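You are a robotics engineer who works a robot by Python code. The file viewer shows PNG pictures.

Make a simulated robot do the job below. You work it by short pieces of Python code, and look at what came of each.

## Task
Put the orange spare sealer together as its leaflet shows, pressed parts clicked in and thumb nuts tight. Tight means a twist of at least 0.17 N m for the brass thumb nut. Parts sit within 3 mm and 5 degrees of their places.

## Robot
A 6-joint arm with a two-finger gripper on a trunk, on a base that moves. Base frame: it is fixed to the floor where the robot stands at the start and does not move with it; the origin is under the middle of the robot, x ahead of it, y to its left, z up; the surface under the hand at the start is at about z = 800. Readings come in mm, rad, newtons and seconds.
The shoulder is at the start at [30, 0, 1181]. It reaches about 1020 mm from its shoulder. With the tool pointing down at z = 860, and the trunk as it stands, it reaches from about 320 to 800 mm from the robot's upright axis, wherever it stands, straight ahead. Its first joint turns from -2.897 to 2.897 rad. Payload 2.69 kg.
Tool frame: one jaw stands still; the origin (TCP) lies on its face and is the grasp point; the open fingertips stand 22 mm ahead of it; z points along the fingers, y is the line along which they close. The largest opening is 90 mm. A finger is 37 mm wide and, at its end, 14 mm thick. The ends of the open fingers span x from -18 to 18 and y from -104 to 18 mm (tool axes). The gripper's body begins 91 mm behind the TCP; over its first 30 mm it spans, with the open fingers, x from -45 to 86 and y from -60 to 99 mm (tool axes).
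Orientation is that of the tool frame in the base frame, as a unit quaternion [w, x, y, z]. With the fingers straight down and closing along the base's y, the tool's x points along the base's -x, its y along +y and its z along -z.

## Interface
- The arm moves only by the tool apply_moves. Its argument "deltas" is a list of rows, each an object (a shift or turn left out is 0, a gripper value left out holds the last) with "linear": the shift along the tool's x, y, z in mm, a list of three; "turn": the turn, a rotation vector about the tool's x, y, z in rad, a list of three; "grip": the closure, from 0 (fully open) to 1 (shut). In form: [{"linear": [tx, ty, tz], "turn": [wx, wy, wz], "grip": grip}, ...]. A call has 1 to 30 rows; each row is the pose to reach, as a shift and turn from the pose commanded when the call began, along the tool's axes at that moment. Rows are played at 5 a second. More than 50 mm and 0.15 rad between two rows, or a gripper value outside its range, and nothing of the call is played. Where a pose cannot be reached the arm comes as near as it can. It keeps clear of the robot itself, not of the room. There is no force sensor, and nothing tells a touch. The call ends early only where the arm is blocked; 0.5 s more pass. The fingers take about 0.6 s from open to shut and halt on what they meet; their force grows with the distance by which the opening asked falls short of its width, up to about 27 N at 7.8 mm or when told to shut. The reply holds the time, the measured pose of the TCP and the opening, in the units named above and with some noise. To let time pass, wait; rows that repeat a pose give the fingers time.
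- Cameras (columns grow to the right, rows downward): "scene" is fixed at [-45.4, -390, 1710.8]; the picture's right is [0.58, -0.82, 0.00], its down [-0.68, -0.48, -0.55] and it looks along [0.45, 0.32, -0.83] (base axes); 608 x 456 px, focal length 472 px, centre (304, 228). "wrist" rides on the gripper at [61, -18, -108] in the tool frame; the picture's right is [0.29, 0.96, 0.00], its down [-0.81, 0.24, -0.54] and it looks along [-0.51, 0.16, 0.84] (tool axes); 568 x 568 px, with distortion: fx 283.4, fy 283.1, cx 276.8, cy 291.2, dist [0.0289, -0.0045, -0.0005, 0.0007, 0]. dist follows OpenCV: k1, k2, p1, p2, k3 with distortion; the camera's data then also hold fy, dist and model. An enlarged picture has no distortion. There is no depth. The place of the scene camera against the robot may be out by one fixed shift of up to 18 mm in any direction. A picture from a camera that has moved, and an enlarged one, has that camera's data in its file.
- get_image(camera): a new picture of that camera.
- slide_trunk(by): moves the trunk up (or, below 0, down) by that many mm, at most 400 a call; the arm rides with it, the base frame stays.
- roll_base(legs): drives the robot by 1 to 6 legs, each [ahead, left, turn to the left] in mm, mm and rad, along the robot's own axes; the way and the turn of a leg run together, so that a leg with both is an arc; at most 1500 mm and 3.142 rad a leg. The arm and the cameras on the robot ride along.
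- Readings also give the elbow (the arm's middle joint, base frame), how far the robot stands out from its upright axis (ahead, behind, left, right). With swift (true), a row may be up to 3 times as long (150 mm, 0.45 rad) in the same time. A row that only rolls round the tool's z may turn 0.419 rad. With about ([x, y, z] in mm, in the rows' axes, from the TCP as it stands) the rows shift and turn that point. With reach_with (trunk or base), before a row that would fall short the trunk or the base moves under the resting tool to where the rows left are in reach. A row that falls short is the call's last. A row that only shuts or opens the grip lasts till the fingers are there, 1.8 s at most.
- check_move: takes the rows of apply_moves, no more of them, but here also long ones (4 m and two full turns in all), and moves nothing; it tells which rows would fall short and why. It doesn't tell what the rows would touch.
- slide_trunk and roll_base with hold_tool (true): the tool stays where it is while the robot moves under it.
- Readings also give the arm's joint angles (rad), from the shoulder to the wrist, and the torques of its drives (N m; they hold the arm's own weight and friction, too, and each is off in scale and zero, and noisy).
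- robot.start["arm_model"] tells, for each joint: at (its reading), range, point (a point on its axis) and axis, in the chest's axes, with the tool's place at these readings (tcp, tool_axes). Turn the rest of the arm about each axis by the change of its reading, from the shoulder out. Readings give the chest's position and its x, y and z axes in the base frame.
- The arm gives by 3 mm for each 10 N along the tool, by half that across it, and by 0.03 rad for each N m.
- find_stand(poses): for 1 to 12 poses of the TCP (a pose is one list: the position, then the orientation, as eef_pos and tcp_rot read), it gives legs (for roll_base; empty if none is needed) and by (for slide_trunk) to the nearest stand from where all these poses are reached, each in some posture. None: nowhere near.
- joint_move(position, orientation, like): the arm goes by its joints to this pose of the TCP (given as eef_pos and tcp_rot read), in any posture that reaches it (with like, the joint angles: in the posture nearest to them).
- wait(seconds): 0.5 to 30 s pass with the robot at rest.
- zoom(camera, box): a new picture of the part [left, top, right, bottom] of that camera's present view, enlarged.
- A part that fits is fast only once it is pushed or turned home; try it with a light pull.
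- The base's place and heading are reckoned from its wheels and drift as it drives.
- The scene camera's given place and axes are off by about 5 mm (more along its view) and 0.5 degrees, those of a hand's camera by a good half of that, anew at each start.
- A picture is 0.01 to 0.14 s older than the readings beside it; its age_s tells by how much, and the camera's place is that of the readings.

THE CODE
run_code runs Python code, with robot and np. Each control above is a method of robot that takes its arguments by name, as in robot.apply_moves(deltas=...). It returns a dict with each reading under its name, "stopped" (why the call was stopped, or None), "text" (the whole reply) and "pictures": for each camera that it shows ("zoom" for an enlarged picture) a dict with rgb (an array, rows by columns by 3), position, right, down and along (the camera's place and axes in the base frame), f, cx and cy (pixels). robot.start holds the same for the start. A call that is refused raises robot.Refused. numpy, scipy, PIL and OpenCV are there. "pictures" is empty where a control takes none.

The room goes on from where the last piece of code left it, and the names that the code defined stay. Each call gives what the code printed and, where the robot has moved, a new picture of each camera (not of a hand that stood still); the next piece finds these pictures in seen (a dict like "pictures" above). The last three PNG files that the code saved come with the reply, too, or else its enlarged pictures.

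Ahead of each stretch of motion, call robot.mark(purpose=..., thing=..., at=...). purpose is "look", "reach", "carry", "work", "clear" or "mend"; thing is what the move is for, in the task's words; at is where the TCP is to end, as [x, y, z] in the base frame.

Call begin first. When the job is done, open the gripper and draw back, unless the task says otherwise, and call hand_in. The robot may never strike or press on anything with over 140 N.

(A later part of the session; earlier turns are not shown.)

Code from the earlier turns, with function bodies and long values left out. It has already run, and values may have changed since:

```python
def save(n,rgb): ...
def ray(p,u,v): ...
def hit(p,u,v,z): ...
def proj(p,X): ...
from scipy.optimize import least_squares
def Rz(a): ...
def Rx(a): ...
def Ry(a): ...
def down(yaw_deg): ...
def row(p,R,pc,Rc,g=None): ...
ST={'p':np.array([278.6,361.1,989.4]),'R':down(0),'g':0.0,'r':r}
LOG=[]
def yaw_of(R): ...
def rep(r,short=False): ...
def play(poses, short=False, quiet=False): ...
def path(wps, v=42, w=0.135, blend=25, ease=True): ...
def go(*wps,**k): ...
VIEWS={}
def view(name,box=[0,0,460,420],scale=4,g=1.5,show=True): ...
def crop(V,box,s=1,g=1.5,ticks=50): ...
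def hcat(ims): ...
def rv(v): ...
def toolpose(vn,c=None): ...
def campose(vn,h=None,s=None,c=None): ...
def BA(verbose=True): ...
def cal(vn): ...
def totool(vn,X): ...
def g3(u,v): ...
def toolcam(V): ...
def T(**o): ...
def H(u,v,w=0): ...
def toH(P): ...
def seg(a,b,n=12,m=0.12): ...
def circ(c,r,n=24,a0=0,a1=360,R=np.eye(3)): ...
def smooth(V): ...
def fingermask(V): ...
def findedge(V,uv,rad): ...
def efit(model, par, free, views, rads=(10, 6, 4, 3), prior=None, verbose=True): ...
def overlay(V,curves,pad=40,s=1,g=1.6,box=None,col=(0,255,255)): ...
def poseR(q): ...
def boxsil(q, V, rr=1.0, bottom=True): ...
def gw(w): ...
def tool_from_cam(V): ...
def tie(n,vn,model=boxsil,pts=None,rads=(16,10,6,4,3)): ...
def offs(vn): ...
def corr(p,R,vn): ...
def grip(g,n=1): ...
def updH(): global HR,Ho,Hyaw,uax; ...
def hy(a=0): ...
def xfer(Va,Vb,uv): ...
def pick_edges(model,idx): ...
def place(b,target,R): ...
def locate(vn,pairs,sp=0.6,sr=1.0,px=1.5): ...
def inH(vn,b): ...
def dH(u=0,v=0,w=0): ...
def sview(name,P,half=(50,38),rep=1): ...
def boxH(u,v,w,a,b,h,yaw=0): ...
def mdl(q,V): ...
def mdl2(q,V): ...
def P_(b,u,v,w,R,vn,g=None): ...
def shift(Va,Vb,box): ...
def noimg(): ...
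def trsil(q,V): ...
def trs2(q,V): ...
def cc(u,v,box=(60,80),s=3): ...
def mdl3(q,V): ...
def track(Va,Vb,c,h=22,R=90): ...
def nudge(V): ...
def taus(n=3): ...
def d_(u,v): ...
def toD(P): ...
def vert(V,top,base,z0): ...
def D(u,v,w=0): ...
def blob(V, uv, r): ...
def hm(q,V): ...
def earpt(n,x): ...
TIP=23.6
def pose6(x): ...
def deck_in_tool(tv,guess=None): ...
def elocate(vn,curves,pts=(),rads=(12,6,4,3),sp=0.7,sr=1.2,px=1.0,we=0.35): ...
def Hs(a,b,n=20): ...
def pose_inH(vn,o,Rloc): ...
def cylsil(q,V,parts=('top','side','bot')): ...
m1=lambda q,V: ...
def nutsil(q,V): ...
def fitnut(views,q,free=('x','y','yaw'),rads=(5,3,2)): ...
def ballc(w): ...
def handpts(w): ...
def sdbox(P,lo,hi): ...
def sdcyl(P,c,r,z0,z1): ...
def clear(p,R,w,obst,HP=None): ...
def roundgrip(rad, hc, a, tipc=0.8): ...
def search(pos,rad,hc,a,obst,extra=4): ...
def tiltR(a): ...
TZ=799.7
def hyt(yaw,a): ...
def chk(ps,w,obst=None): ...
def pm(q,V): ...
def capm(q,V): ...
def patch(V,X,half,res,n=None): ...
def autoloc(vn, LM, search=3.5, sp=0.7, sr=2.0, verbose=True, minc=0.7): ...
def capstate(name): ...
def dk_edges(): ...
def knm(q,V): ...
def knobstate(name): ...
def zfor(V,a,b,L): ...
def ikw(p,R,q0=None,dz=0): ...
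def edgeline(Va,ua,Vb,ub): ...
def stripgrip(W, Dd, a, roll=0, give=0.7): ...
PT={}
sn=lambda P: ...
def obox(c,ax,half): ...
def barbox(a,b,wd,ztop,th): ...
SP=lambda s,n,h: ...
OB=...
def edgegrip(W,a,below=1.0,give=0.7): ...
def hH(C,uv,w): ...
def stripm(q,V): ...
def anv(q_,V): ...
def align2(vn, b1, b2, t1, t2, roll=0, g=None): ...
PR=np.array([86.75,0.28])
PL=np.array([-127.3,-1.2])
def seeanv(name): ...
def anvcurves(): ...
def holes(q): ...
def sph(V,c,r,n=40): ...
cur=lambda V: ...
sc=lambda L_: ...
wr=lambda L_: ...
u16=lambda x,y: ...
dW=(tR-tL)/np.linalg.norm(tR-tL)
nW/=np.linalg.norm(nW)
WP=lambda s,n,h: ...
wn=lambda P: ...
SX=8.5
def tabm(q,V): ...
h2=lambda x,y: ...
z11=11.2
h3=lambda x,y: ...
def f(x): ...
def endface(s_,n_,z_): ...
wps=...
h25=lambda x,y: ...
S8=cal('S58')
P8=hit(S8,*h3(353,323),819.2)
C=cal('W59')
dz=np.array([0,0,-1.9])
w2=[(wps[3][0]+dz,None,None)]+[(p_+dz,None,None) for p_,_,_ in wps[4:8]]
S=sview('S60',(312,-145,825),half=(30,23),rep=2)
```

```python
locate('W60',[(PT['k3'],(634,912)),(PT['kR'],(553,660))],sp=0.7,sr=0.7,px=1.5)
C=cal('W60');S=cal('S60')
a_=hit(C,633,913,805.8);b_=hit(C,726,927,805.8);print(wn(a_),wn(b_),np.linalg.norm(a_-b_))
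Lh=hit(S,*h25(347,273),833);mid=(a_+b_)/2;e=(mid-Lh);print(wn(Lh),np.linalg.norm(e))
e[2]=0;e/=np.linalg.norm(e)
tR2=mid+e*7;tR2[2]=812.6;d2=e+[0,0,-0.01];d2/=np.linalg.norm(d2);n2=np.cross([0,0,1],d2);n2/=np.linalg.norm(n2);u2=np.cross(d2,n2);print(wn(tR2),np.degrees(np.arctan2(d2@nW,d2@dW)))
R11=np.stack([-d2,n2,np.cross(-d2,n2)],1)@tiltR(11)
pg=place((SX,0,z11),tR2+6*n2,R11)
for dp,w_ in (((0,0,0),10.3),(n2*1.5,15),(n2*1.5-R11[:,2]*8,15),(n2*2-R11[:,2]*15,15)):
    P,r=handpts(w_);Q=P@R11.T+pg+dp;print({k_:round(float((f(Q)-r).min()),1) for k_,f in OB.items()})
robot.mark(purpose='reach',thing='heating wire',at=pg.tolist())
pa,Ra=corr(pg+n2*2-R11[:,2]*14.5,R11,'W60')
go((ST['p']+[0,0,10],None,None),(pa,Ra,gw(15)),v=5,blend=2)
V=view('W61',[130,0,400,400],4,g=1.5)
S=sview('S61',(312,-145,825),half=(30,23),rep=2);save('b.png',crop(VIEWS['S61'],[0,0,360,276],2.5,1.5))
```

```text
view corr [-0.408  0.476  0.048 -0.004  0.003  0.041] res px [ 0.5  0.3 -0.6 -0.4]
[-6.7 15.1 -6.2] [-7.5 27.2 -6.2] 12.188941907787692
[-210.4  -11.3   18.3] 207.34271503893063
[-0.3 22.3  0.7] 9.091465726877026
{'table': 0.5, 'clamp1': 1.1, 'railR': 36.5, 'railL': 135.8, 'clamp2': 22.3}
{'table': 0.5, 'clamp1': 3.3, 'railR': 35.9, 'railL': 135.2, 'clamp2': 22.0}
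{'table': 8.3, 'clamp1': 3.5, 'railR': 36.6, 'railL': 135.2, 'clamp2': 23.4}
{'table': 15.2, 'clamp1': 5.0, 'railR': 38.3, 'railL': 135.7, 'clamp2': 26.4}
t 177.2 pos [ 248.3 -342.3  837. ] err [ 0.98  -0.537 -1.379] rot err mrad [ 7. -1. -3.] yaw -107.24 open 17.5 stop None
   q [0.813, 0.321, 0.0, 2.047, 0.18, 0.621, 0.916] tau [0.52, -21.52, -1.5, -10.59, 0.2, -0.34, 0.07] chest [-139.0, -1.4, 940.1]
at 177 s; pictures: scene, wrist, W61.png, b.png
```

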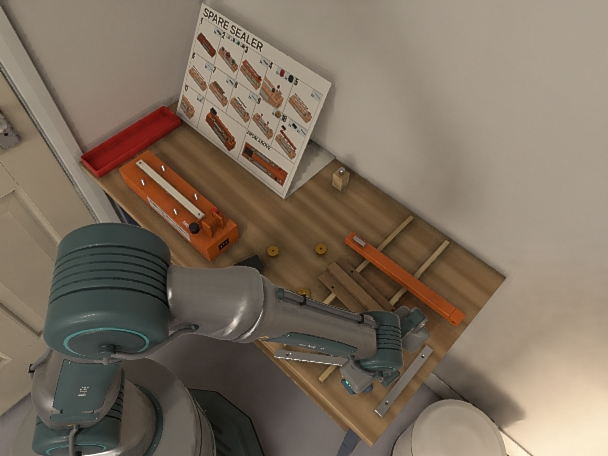

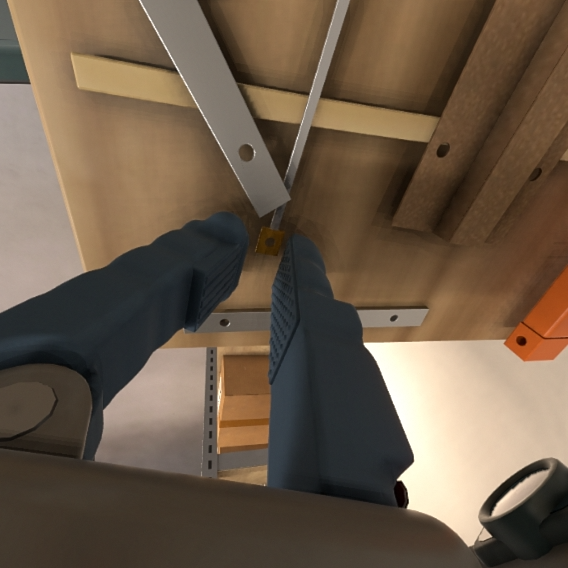

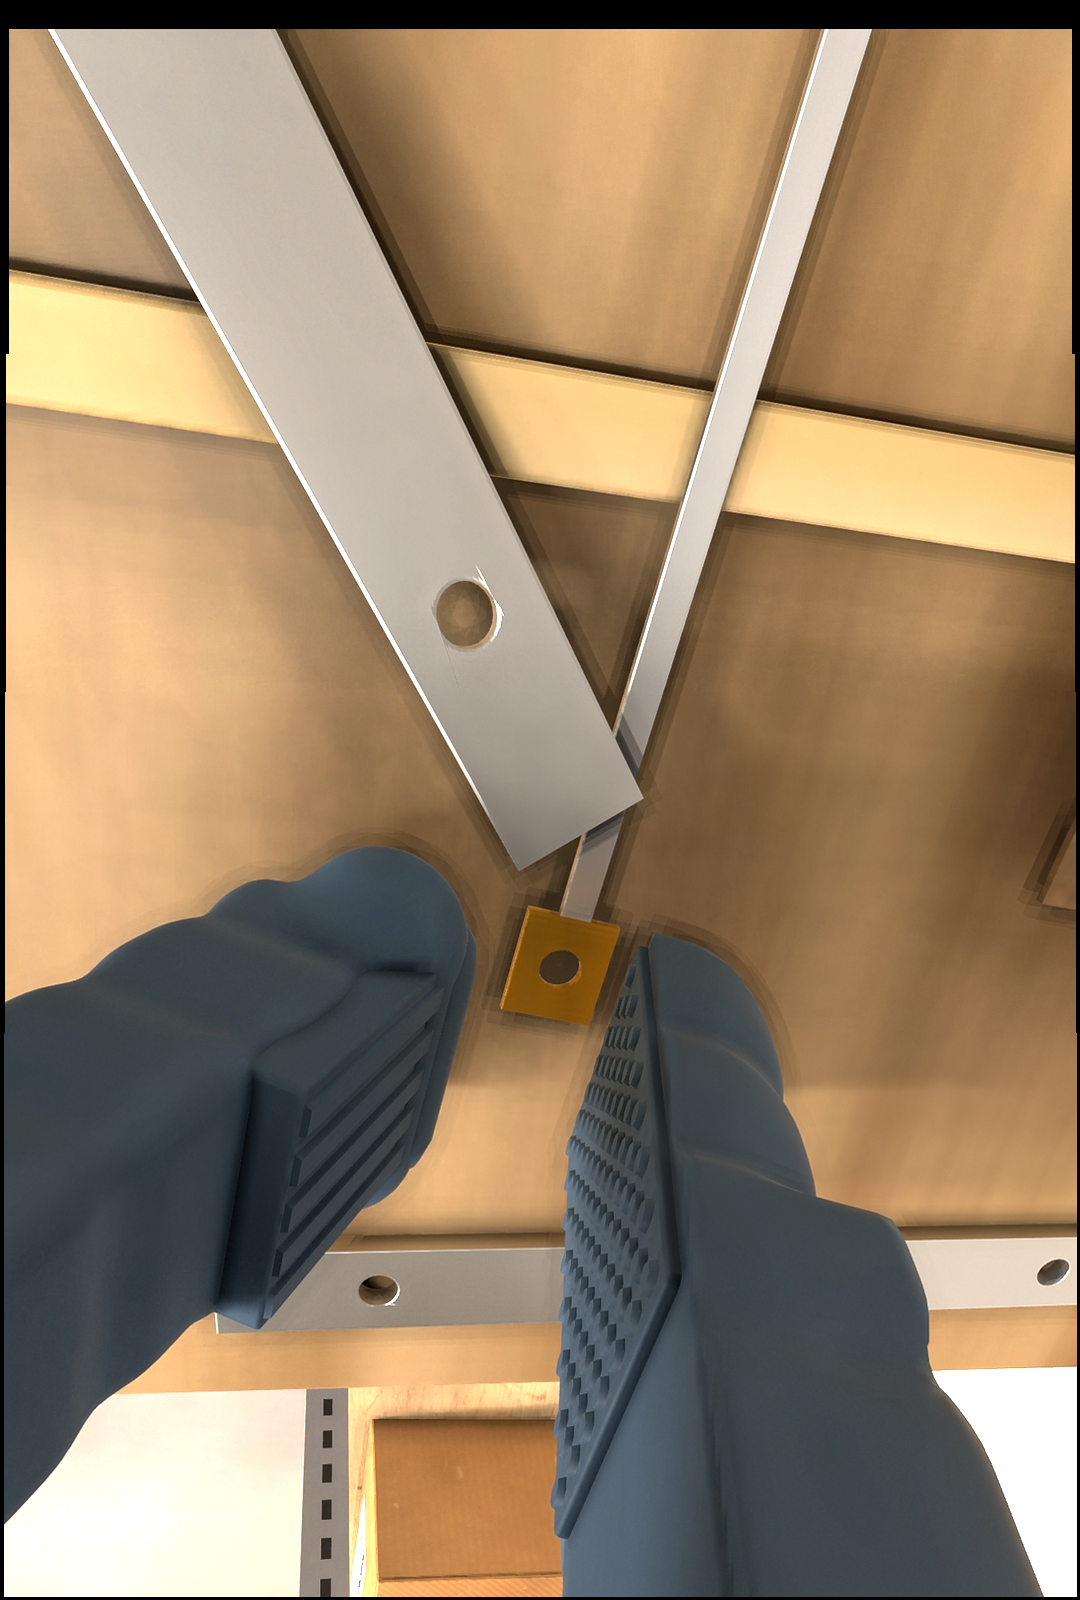

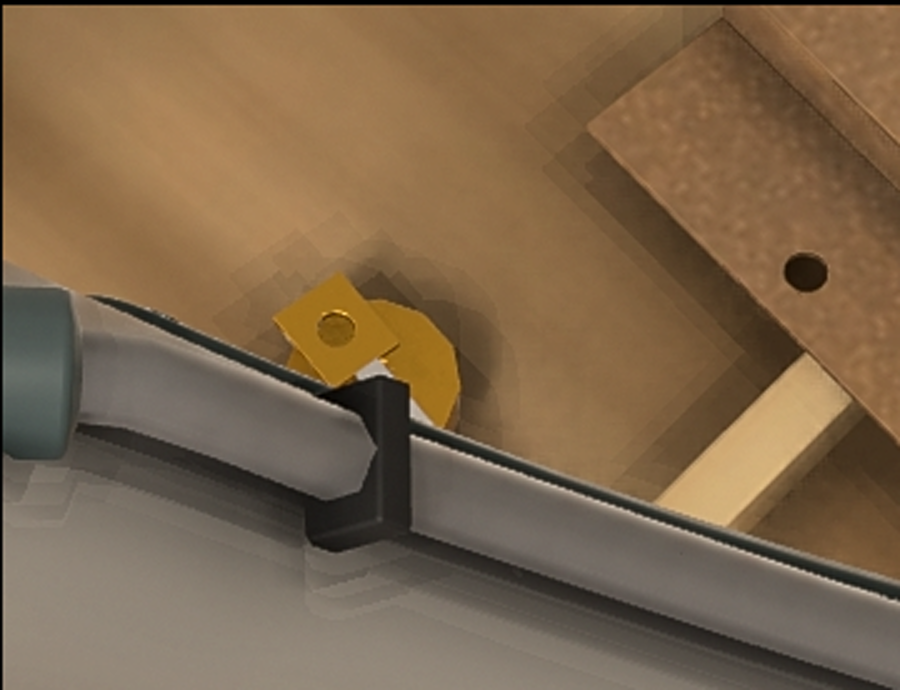

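```python
locate('W61',[(PT['k3'],(521,869)),(PT['kR'],(467,615)),(PT['k2h'],(379,1290))],sp=0.7,sr=1,px=1.5)
C=cal('W61');cn=[hit(C,*uv_,812.5) for uv_ in [(560,968),(503,1009),(587,1024),(619,926),(531,909)]]
Lh=hit(cal('S61'),*h25(336,327),814.7);tR2=np.mean(cn,0);print(np.linalg.norm(tR2-Lh),[wn(c) for c in cn])
d2=(tR2-Lh)/np.linalg.norm(tR2-Lh);n2=np.cross([0,0,1],d2);n2/=np.linalg.norm(n2);u2=np.cross(d2,n2)
w2n=lambda P:np.round([(P-tR2)@d2,(P-tR2)@n2,(P-tR2)@u2],2);print([w2n(c) for c in cn],[w2n(hit(C,*uv_,813.5)) for uv_ in [(828,30),(871,30)]])
R11=np.stack([-d2,n2,np.cross(-d2,n2)],1)@tiltR(11);z11=11.3
pg=place((SX,0,z11),tR2+6*n2,R11)
pa,Ra=corr(pg+n2*1.2+[0,0,0.5],R11,'W61');pb,_=corr(pg-n2*1.0+[0,0,0.2],R11,'W61')
go((pa,Ra,gw(15)),(pb,Ra,gw(15)),v=5,blend=1)
V=view('W62',[200,150,340,320],6,g=1.5);print(offs('W61')[0])
```

```text
view corr [-0.402 -0.009  0.196 -0.012 -0.098  0.42 ] res px [-2.6  1.8  0.3 -1.4  2.9 -0.1]
214.08383074916802 [array([-0.2, 22.2,  0.6]), array([ 7.7, 17.8,  0.7]), array([ 5.7, 29. ,  0.7]), array([-8. , 26.8,  0.5]), array([-5.9, 15.6,  0.5])]
[array([-0.03, -0.02, -0.  ]), array([ 7.  , -5.68,  0.07]), array([6.85, 5.69, 0.07]), array([-7.07,  5.7 , -0.07]), array([-6.76, -5.69, -0.07])] [array([-89.13,  -1.74,   0.08]), array([-90.38,   1.93,   0.07])]
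t 178.7 pos [ 245.9 -342.1  823.8] err [-1.342 -0.689 -0.903] rot err mrad [-1. -4. -1.] yaw -106.86 open 15.0 stop None
   q [0.813, 0.337, 0.0, 2.07, 0.188, 0.571, 0.902] tau [0.59, -22.06, -1.73, -10.91, 0.11, -0.27, 0.11] chest [-139.0, -1.4, 940.1]
[ 0.497 -0.689 -0.998]
at 179 s; pictures: scene, wrist, W62.png
```

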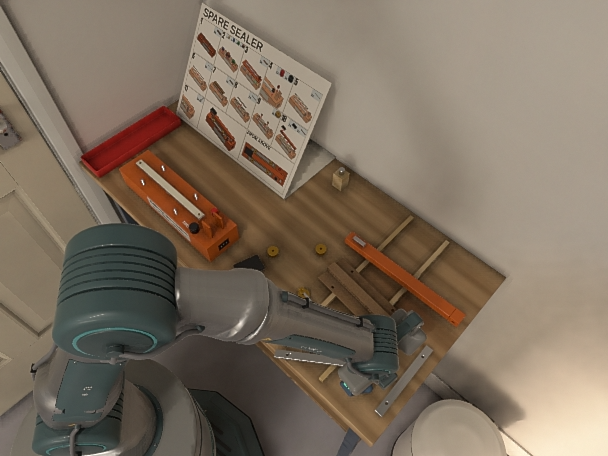

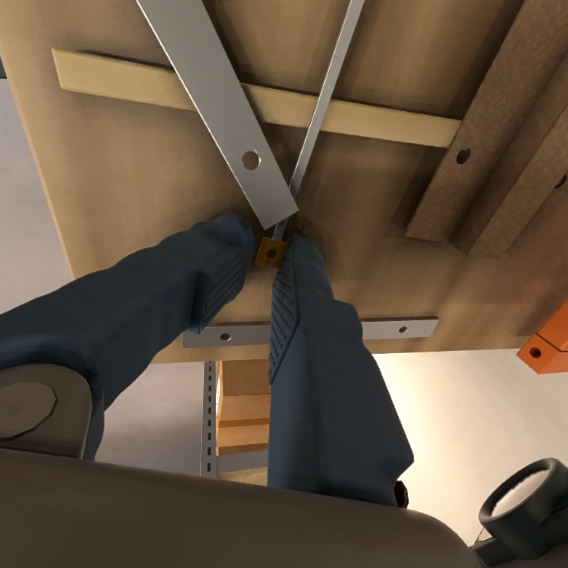

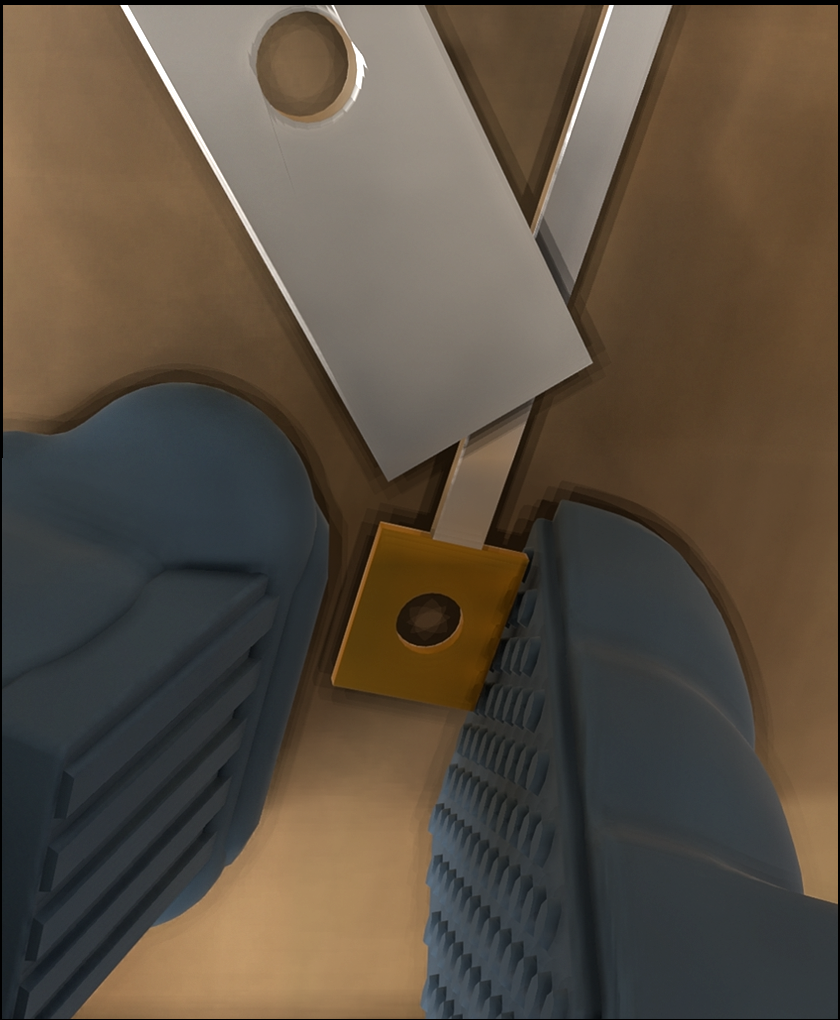

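```python
def fittab(vn,uv,Pm,x0):
    Vt=toolcam(VIEWS[vn]);uv=np.array(uv,float);Pm=np.array(Pm,float)
    def f(x):
        Rr=Rz(x[4]/1000)@Ry(x[5]/1000)@Rx(np.radians(x[3]));return np.r_[(proj(Vt,x[:3]+Pm@Rr.T)-uv).ravel(),x[4]/20,x[5]/10]
    s=least_squares(f,x0);print(s.x.round(2),s.fun.round(1));x=s.x;Rr=Rz(x[4]/1000)@Ry(x[5]/1000)@Rx(np.radians(x[3]))
    print('near edge',(x[:3]+Rr@[0,-6,0]).round(2),'far edge',(x[:3]+Rr@[0,6,0]).round(2));return x
x=fittab('W62',[(383,528),(528,559),(474,711),(335,685),(430,622),(381,521),(331,679)],[(7,-6,0),(7,6,0),(-7,6,0),(-7,-6,0),(0,0,0),(7,-6,1.5),(-7,-6,1.5)],[8,-6,10,11,0,0])
locate('W62',[(PT['k3'],(388,481)),(PT['kR'],(305,67))],sp=0.7,sr=0.7,px=2)
p,R=toolpose('W62');print(w2n(p+R@[0,0,TIP]),(p+R@[0,0,TIP])[2]-TZ,w2n(hit(cal('W62'),430,622,812.5)),R.T@(hit(cal('W62'),430,622,812.5)-p))
```

```text
[ 7.5  -6.22 12.99 12.66 10.39 -6.51] [ 0.3  0.5  0.2 -0.1 -0.3 -0.4 -0.4  1.4  0.4  1.3 -1.  -0.8  0.9 -1.9  0.5 -0.7]
near edge [  7.57 -12.07  11.68] far edge [ 7.43 -0.36 14.31]
view corr [ 0.572  0.813 -0.175  0.005 -0.01  -0.11 ] res px [-1.8  0.1  1.9 -0.4]
[  8.44   7.31 -10.98] 1.7335857733223747 [-0.09 -1.51 -0.  ] [ 8.473 -6.492 11.056]
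at 179 s; pictures: none, as the robot has not moved
```

```python
pa=ST['p']+ST['R'][:,2]*1.4-n2*0.3
play([(pa,ST['R'],ST['g'])],short=True)
grip(gw(7.8))
V=view('W63',[130,0,400,400],4,g=1.5)
```

```text
t 179.2 pos [ 247.4 -342.5  823.5] err [ 0.184 -1.104  0.171] rot err mrad [-1. -4. -1.] yaw -106.86 open 15.0 stop None
t 180.0 pos [ 247.3 -342.5  823.4] err [ 0.084 -1.104  0.071] rot err mrad [ 1. -2. -1.] yaw -106.87 open 10.7 stop None
at 180 s; pictures: scene, wrist, W63.png
```

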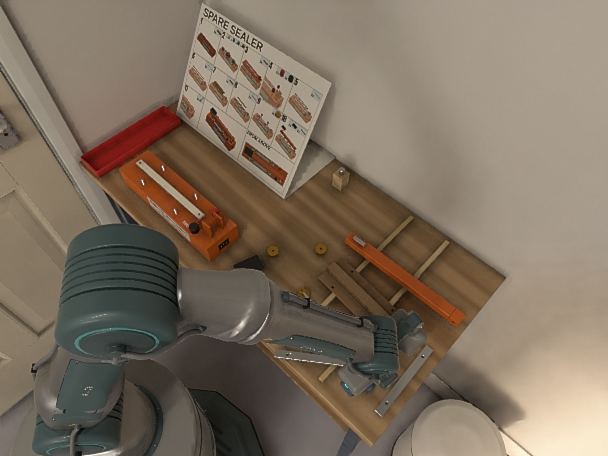

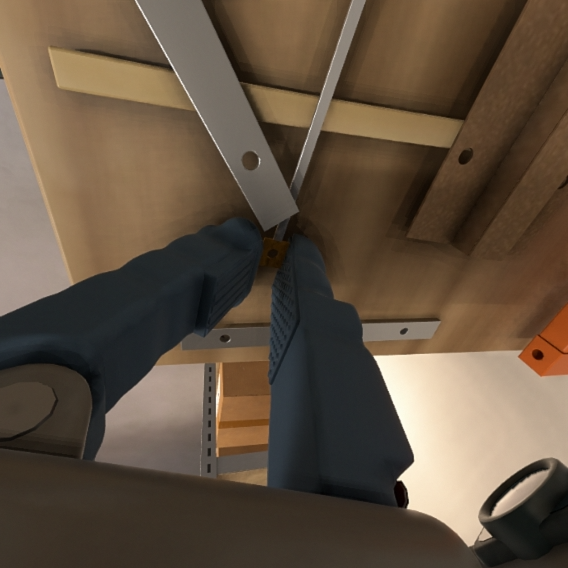

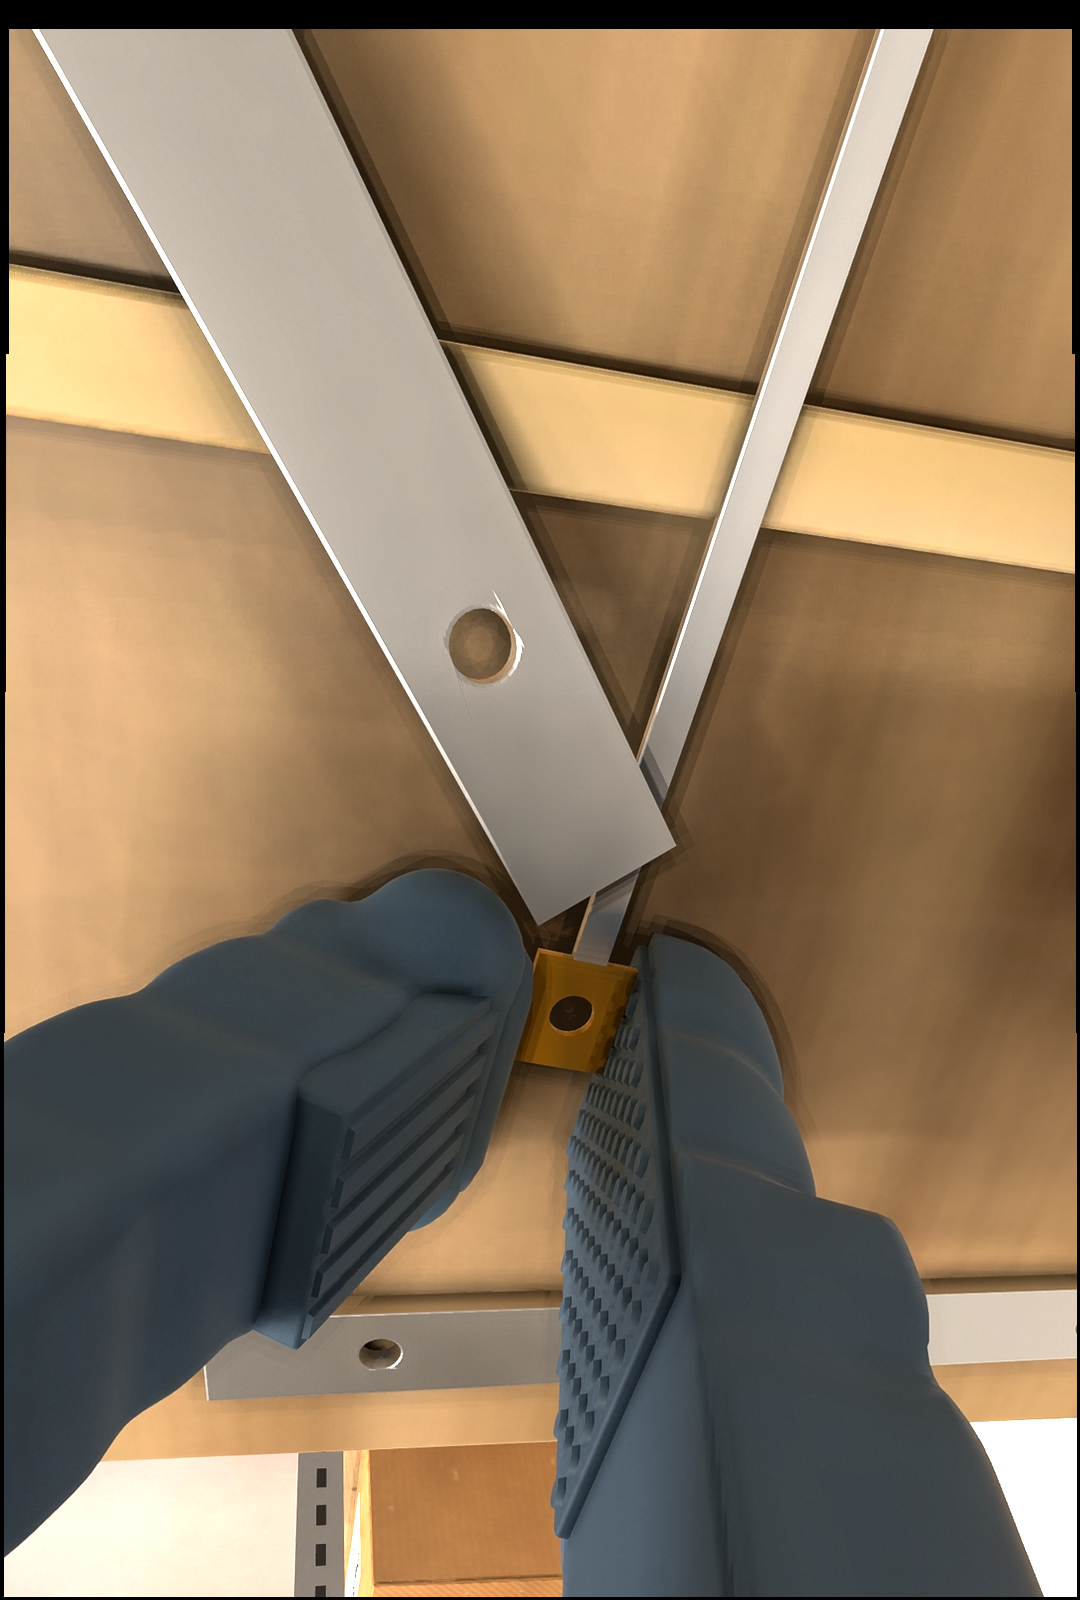

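```python
bT=np.array([8.3,-5.9,10.7])
Rc=hy(90)@tiltR(15);tgt=place(bT,H(*PL,80),Rc)
robot.mark(purpose='carry',thing='heating wire',at=tgt.tolist())
p=ST['p'];R=ST['R'];R1=rv(n2*np.radians(1.0)*(1 if np.cross(n2,-d2)[2]>0 else -1))@R
go((p+d2*2.5+n2*3+[0,0,2],R1,None),(p+d2*3+n2*14+[0,0,3],R1,None),(p+d2*3+n2*17+[0,0,32],R1,None),v=9,blend=3)
V=view('W64',[130,0,400,400],4,g=1.5)
S=sview('S64',(312,-145,850),half=(30,23),rep=2);save('b.png',crop(VIEWS['S64'],[0,0,360,276],2.5,1.5))
print(tgt,ikw(tgt,Rc))
```

```text
t 181.7 pos [ 261.3 -350.7  854.3] err [-1.309 -1.491 -0.998] rot err mrad [ 3. -3.  1.] yaw -106.99 open 10.7 stop None
   q [0.808, 0.326, 0.0, 1.983, 0.188, 0.679, 0.922] tau [0.79, -22.07, -1.32, -11.39, 0.12, -0.17, 0.06] chest [-139.1, -1.3, 940.1]
[330.223 364.934 890.891] (array([-0.62,  0.61,  0.  ,  1.42,  0.19,  1.31, -0.88]), np.float64(0.0))
at 182 s; pictures: scene, wrist, W64.png, b.png
```

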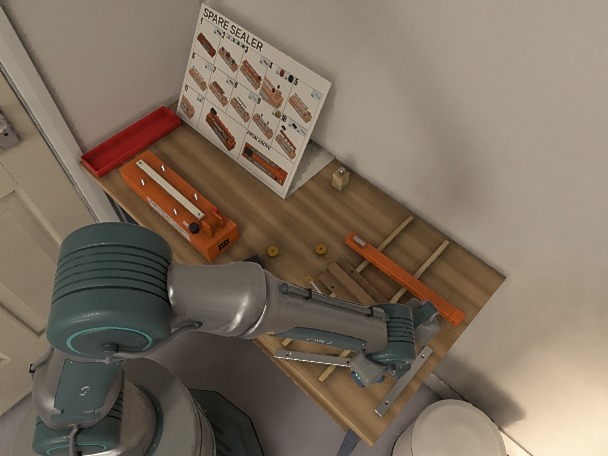

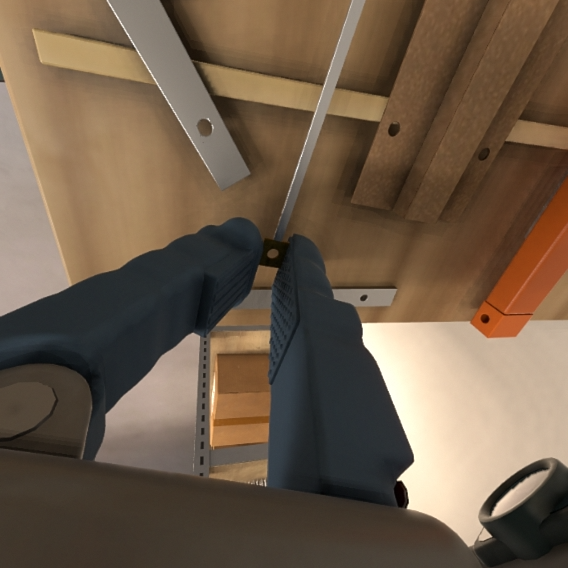

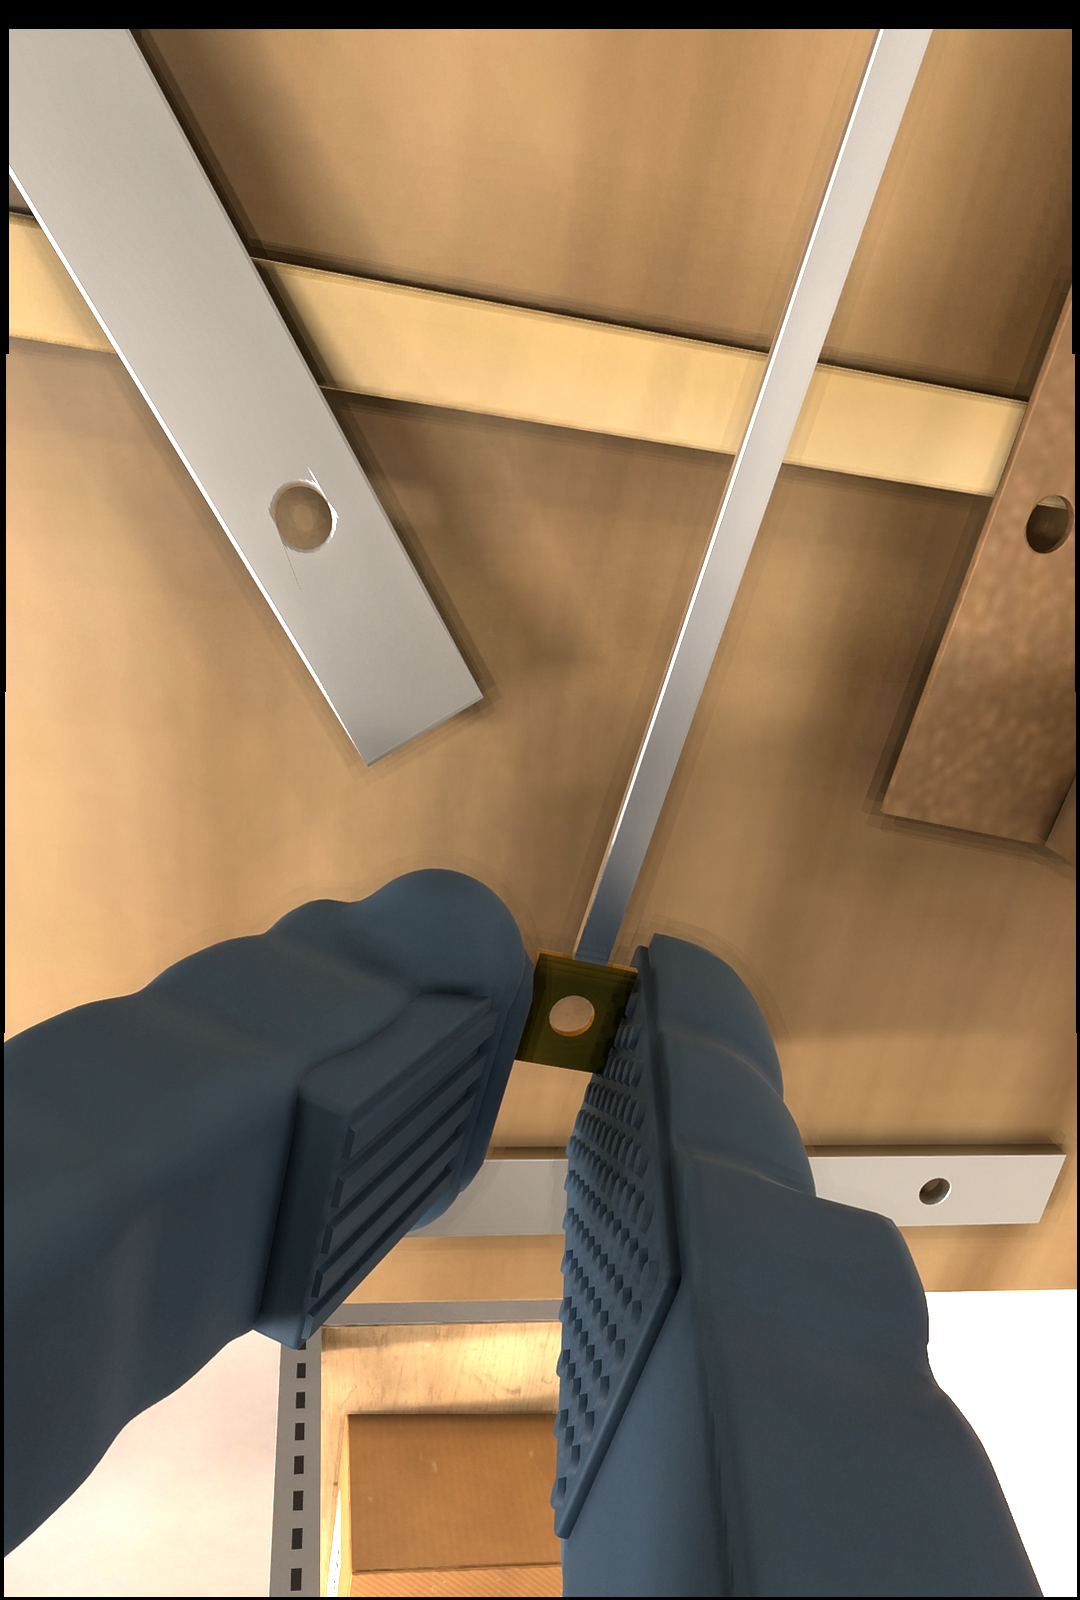

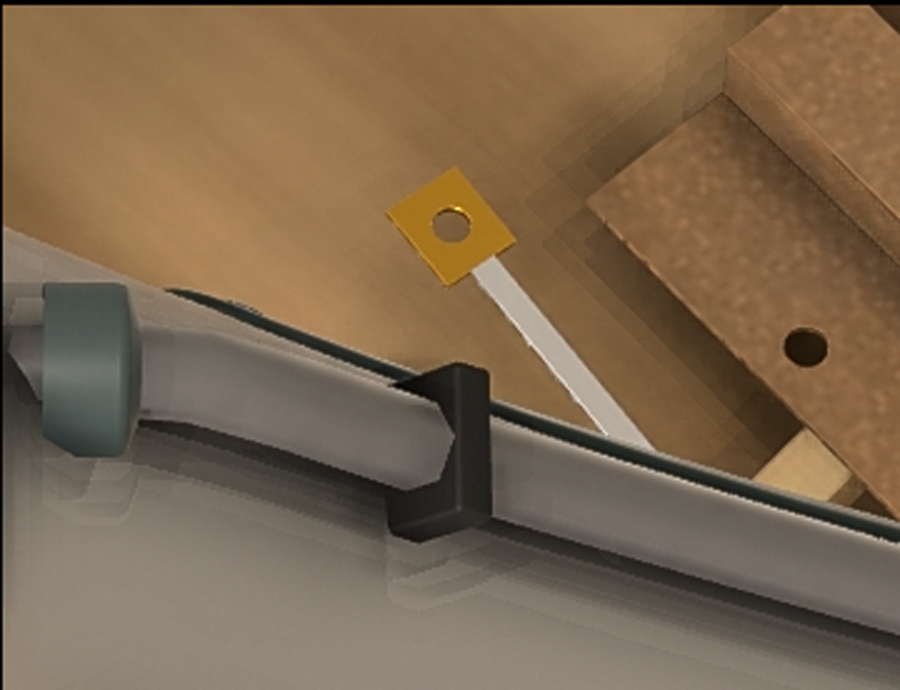

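```python
def farend(vw,vs,uv,b,Lw=214.1):
    p,R=toolpose(vw);c=p+R@b;S=cal(vs);d=ray(S,*uv);o=S['position'];m=(c-o)@d;h=np.sqrt(Lw**2-((c-o)@(c-o)-m*m))
    cand=[R.T@(o+d*(m+sg*h)-p) for sg in (1,-1)];return min(cand,key=lambda q_:abs(q_[2]-b[2]))
Vt=toolcam(VIEWS['W64']);d=ray(Vt,572,1016);bT=Vt['position']+d*(10.7-Vt['position'][2])/d[2];print(bT)
bF=farend('W64','S64',h25(451,225),bT);print(bF)
def alignR(R,b1,b2,t1,t2):
    a=R@(np.array(b2)-b1);c=H(*t2)-H(*t1);a/=np.linalg.norm(a);c/=np.linalg.norm(c);ax=np.cross(a,c);return rv(ax/np.linalg.norm(ax)*np.arcsin(np.linalg.norm(ax)))@R
Rc=alignR(hy(90)@tiltR(16),bT,bF,(*PL,92),(*PR,92));pre=place(bT,H(*PL,93),Rc)
y0=yaw_of(ST['R']);y1=yaw_of(Rc)
Rm=lambda t:down(y0+(y1-y0)*t)@tiltR(11+5*t)
wps=[((330,-190,925),Rm(0.25),None),((358,0,945),Rm(0.5),None),((350,190,945),Rm(0.76),None),(place(bT,H(PL[0]+12,PL[1]+1,120),Rc),Rc,None),(pre,Rc,None)]
ps=path(wps,v=36,w=0.125,blend=30)
for p_,R_,g_ in ps: print(p_.round(0),(p_+R_@bF).round(0),toH(p_+R_@bF).round(0))
print(y0,y1,robot.check_move(deltas=[row(p_,R_,ST['p'],ST['R'],g_) for p_,R_,g_ in ps[:30]])['text'],len(ps));noimg()
```

```text
[ 8.653 -5.889 10.7  ]
[222.644  -3.088   4.477]
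[ 266. -341.  859.] [ 319. -125.  858.] [351.  52.  59.]
[ 275. -319.  868.] [304. -99. 868.] [327.  33.  69.]
[ 285. -296.  879.] [286. -73. 877.] [304.  12.  78.]
[ 295. -272.  889.] [269. -51. 887.] [284.  -8.  88.]
[ 306. -248.  900.] [252. -32. 897.] [268. -28.  98.]
[ 316. -224.  910.] [236. -16. 906.] [255. -46. 107.]
[ 325. -199.  920.] [220.  -3. 915.] [244. -63. 116.]
[ 332. -173.  926.] [203.   9. 922.] [235. -81. 122.]
[ 337. -145.  930.] [186.  19. 925.] [ 226. -100.  126.]
[ 341. -116.  933.] [171.  28. 928.] [ 220. -116.  129.]
[345. -88. 936.] [159.  34. 931.] [ 215. -129.  132.]
[349. -60. 939.] [150.  39. 934.] [ 212. -139.  135.]
[353. -31. 942.] [143.  42. 937.] [ 210. -146.  138.]
[356.  -3. 944.] [139.  43. 939.] [ 209. -150.  140.]
[357.  25. 945.] [135.  44. 940.] [ 209. -154.  141.]
[356.  52. 945.] [133.  43. 940.] [ 210. -155.  141.]
[355.  79. 945.] [135.  43. 940.] [ 210. -154.  141.]
[354. 106. 945.] [140.  44. 940.] [ 209. -149.  141.]
[352. 134. 945.] [148.  45. 940.] [ 206. -141.  141.]
[351. 161. 945.] [160.  48. 940.] [ 202. -130.  141.]
[350. 188. 944.] [173.  52. 939.] [ 196. -117.  140.]
[347. 214. 943.] [189.  57. 937.] [ 189. -102.  138.]
[344. 240. 941.] [206.  64. 934.] [179. -86. 135.]
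[341. 265. 939.] [226.  75. 931.] [166. -68. 132.]
[337. 291. 936.] [247.  87. 927.] [151. -48. 128.]
[334. 317. 934.] [270. 104. 924.] [132. -28. 125.]
[331. 342. 932.] [294. 123. 920.] [109.  -7. 121.]
[330. 360. 915.] [304. 139. 903.] [ 92.   1. 104.]
[330. 365. 904.] [304. 144. 892.] [87.  0. 93.]
-106.97208720687217 83.34236856464099 would fall short: row 27, 28, 29 (row 27: joint 6 at its end (1 is at the shoulder); short by 12.0 mm and 2.688 rad; another posture of the arm reaches the last pose; with reach_with the robot looks for a place from which the rows are in reach) 29
at 182 s; pictures: scene, wrist, z.png
```

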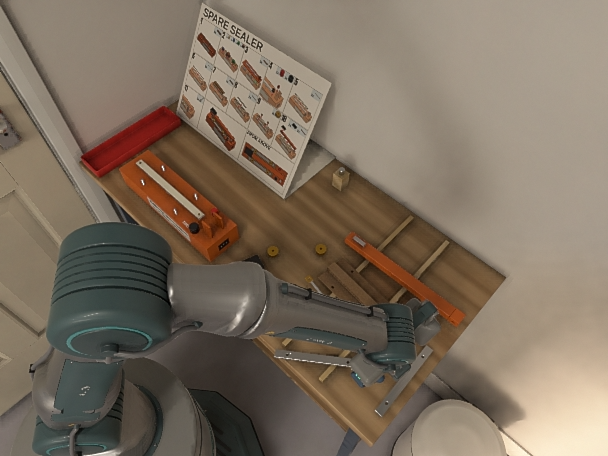

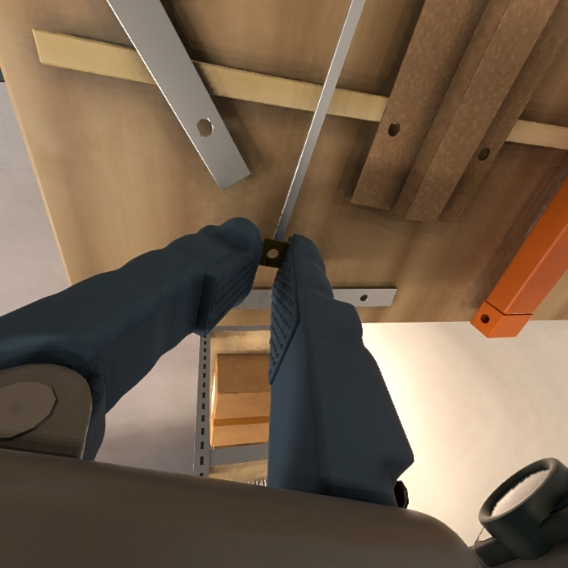

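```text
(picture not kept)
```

```python
def mkrows(poses):
    rows=[];last=np.zeros(3)
    for p,R,g in poses:
        d=row(p,R,ST['p'],ST['R'],g);t=np.array(d['turn']);n=np.linalg.norm(t)
        if n>1e-6: t=min([t*(1+2*np.pi*k_/n) for k_ in (-1,0,1)],key=lambda c:np.linalg.norm(c-last))
        d['turn']=t.tolist();last=t;rows.append(d)
    return rows
def play(poses,short=False,quiet=False):
    for i in range(0,len(poses),30):
        ch_=poses[i:i+30]
        r=robot.apply_moves(deltas=mkrows(ch_))
        ST['p']=np.array(ch_[-1][0],float);ST['R']=ch_[-1][1];ST['g']=ch_[-1][2];ST['r']=r
        LOG.append((ST['p'].copy(),ST['R'].copy(),ST['g'],{k:v for k,v in r.items() if k!='pictures'}))
        if r['stopped'] is not None or 'short' in r['text']:
            print('!!',r['text']); raise RuntimeError('stopped')
    if not quiet: rep(r,short)
    return r
def ck(ps):
    t=robot.check_move(deltas=mkrows(ps[:30]))['text'];print(len(ps),t);return t.startswith('every row')
if ck(ps):
    play(ps)
    V=view('W65',[130,0,400,400],4,g=1.4)
    S=sview('S65',H(30,0,80),half=(55,45),rep=2);save('b.png',crop(VIEWS['S65'],[0,0,660,540],2,1.4))
```

```text
29 every row is in reach
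t 188.7 pos [329.  363.4 904.7] err [-1.337 -1.459  0.495] rot err mrad [ 2. -1. -1.] yaw 83.32 open 10.7 stop None
   q [-0.604, 0.574, 0.0, 1.438, 0.216, 1.321, -0.92] tau [0.98, -30.31, -1.5, -11.99, 0.32, 0.14, 0.05] chest [-138.3, 1.9, 940.6]
at 189 s; pictures: scene, wrist, W65.png, b.png
```

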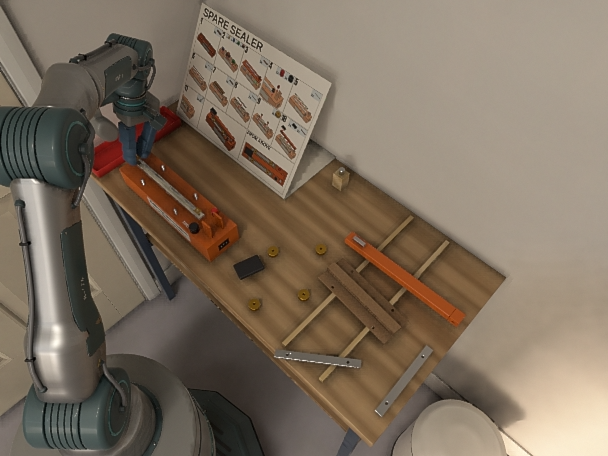

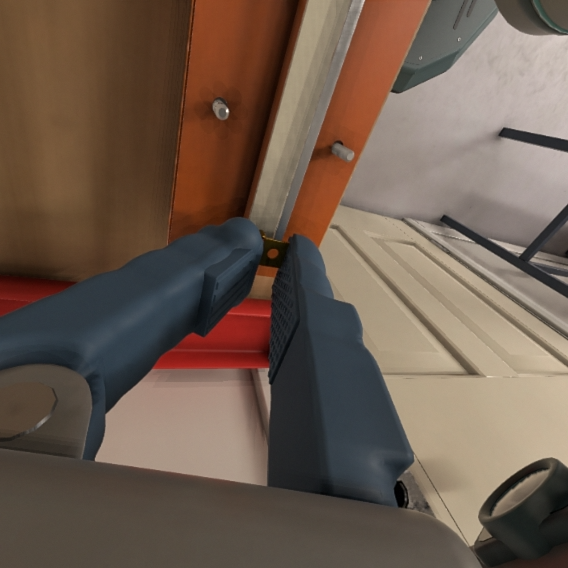

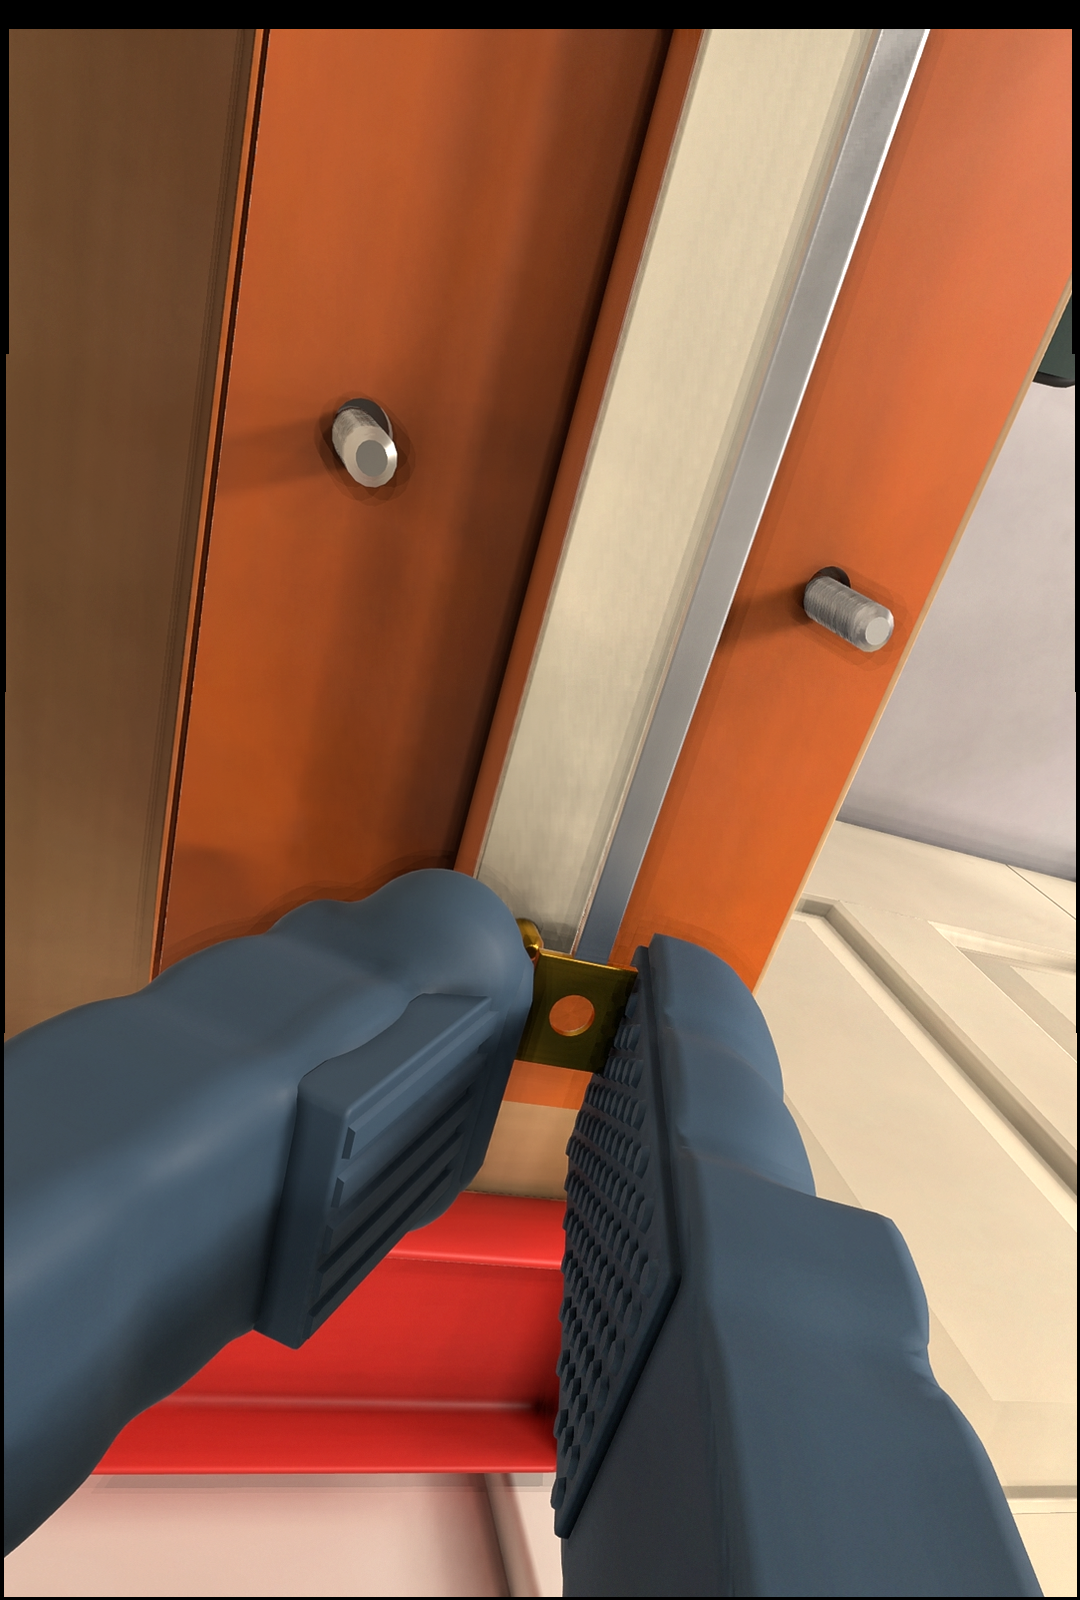

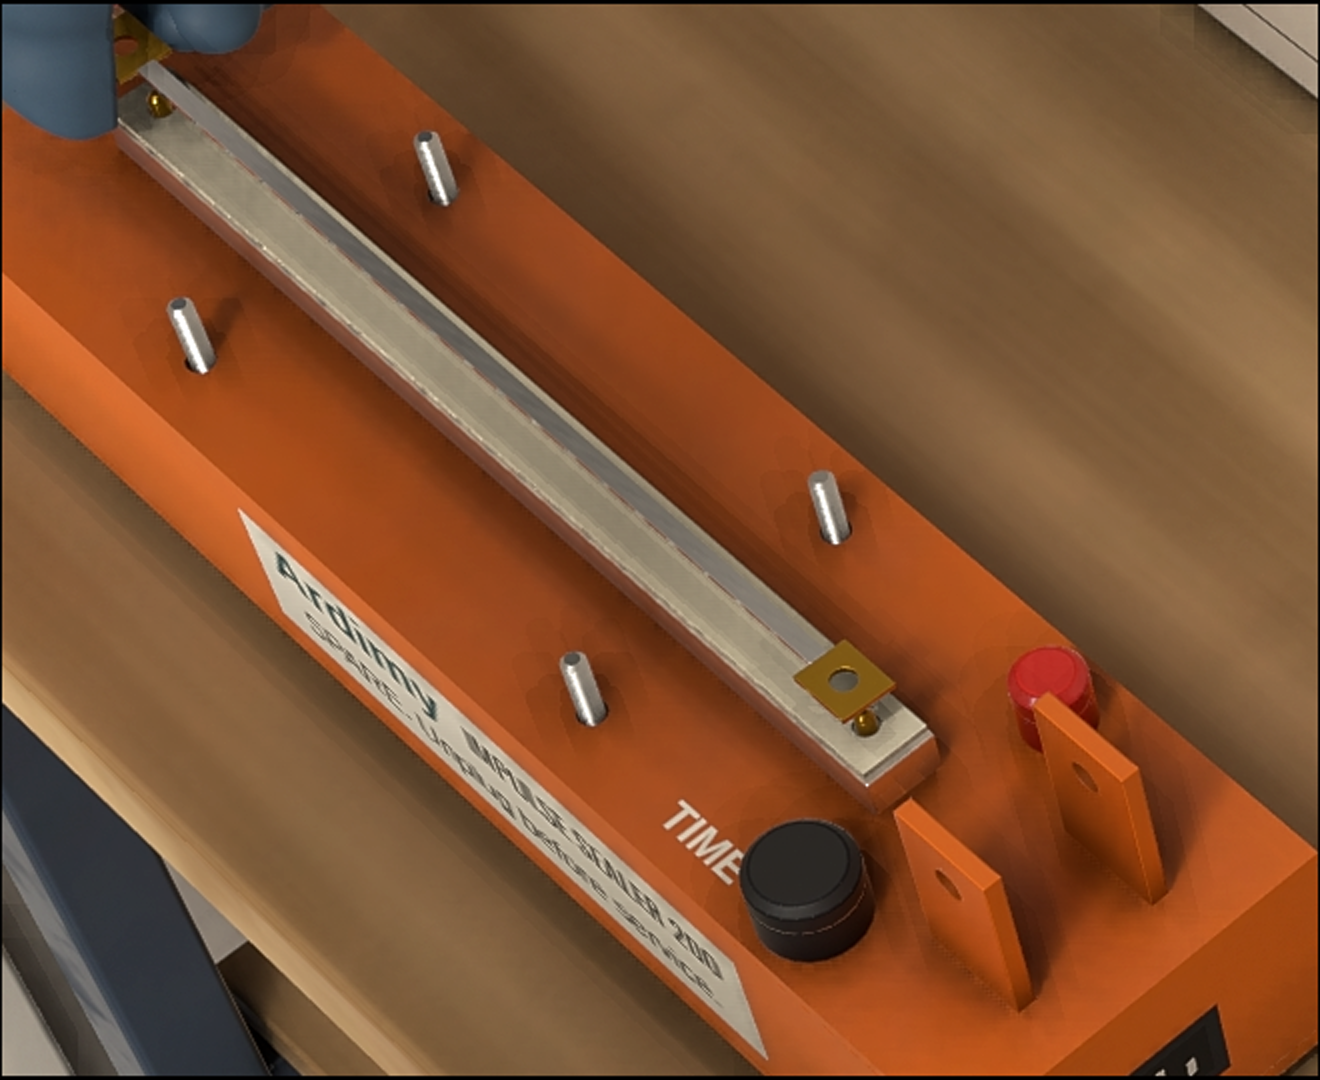

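```python
def wirelook(n):
    view('W%d'%n,[130,0,400,400],4,show=False)
    sview('S%dL'%n,H(*PL,82),half=(14,11),rep=4);sview('S%dR'%n,H(*PR,82),half=(14,11),rep=4)
    save('b.png',hcat([crop(VIEWS['S%dL'%n],[0,0,168,132],5,1.7),crop(VIEWS['S%dR'%n],[0,0,168,132],5,1.5)]))
sview('S65L',H(*PL,82),half=(14,11),rep=4);sview('S65R',H(*PR,82),half=(14,11),rep=4)
save('b.png',hcat([crop(VIEWS['S65L'],[0,0,168,132],5,1.7),crop(VIEWS['S65R'],[0,0,168,132],5,1.5)]))
locate('W65',[(H(-80,29,79),(371,457)),(H(-80,-29,79),(877,630))],sp=1.2,sr=2)
C=cal('W65');print([hH(C,uv_,72.9) for uv_ in [(703,30),(600,440),(478,872)]],[hH(C,uv_,74.4) for uv_ in [(712,30),(483,872)]],proj(C,H(*PL,79)),proj(C,H(*PL,74.4)))
print('held',inH('W65',bT),'far',inH('W65',bF))
p,R=toolpose('W65')
for nm,P,b in (('S65L',PL,bT),('S65R',PR,bF)):
    S=cal(nm);print([(proj(S,Q)*5+2).round(0) for Q in (H(*P,79),H(*P,74.4),p+R@b)])
save('a.png',crop(VIEWS['W65'],[460,860,700,1120],4,1.7))
```

```text
view corr [-0.338  0.377  0.067  0.019  0.031 -0.169] res px [ 0.1 -0.1 -0.   0.1]
[array([-41.08,   7.37,  72.9 ]), array([-72.37,   6.37,  72.9 ]), array([-120.11,    6.52,   72.9 ])] [array([-41.12,   7.03,  74.4 ]), array([-119.39,    6.35,   74.4 ])] [530.146 956.726] [522.626 939.954]
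held [-126.669   -2.772   94.251] far [87.427 -1.681 93.543]
[array([440., 362.]), array([457., 401.]), array([373., 246.])]
[array([443., 341.]), array([454., 378.]), array([392., 246.])]
at 189 s; pictures: b.png, a.png
```

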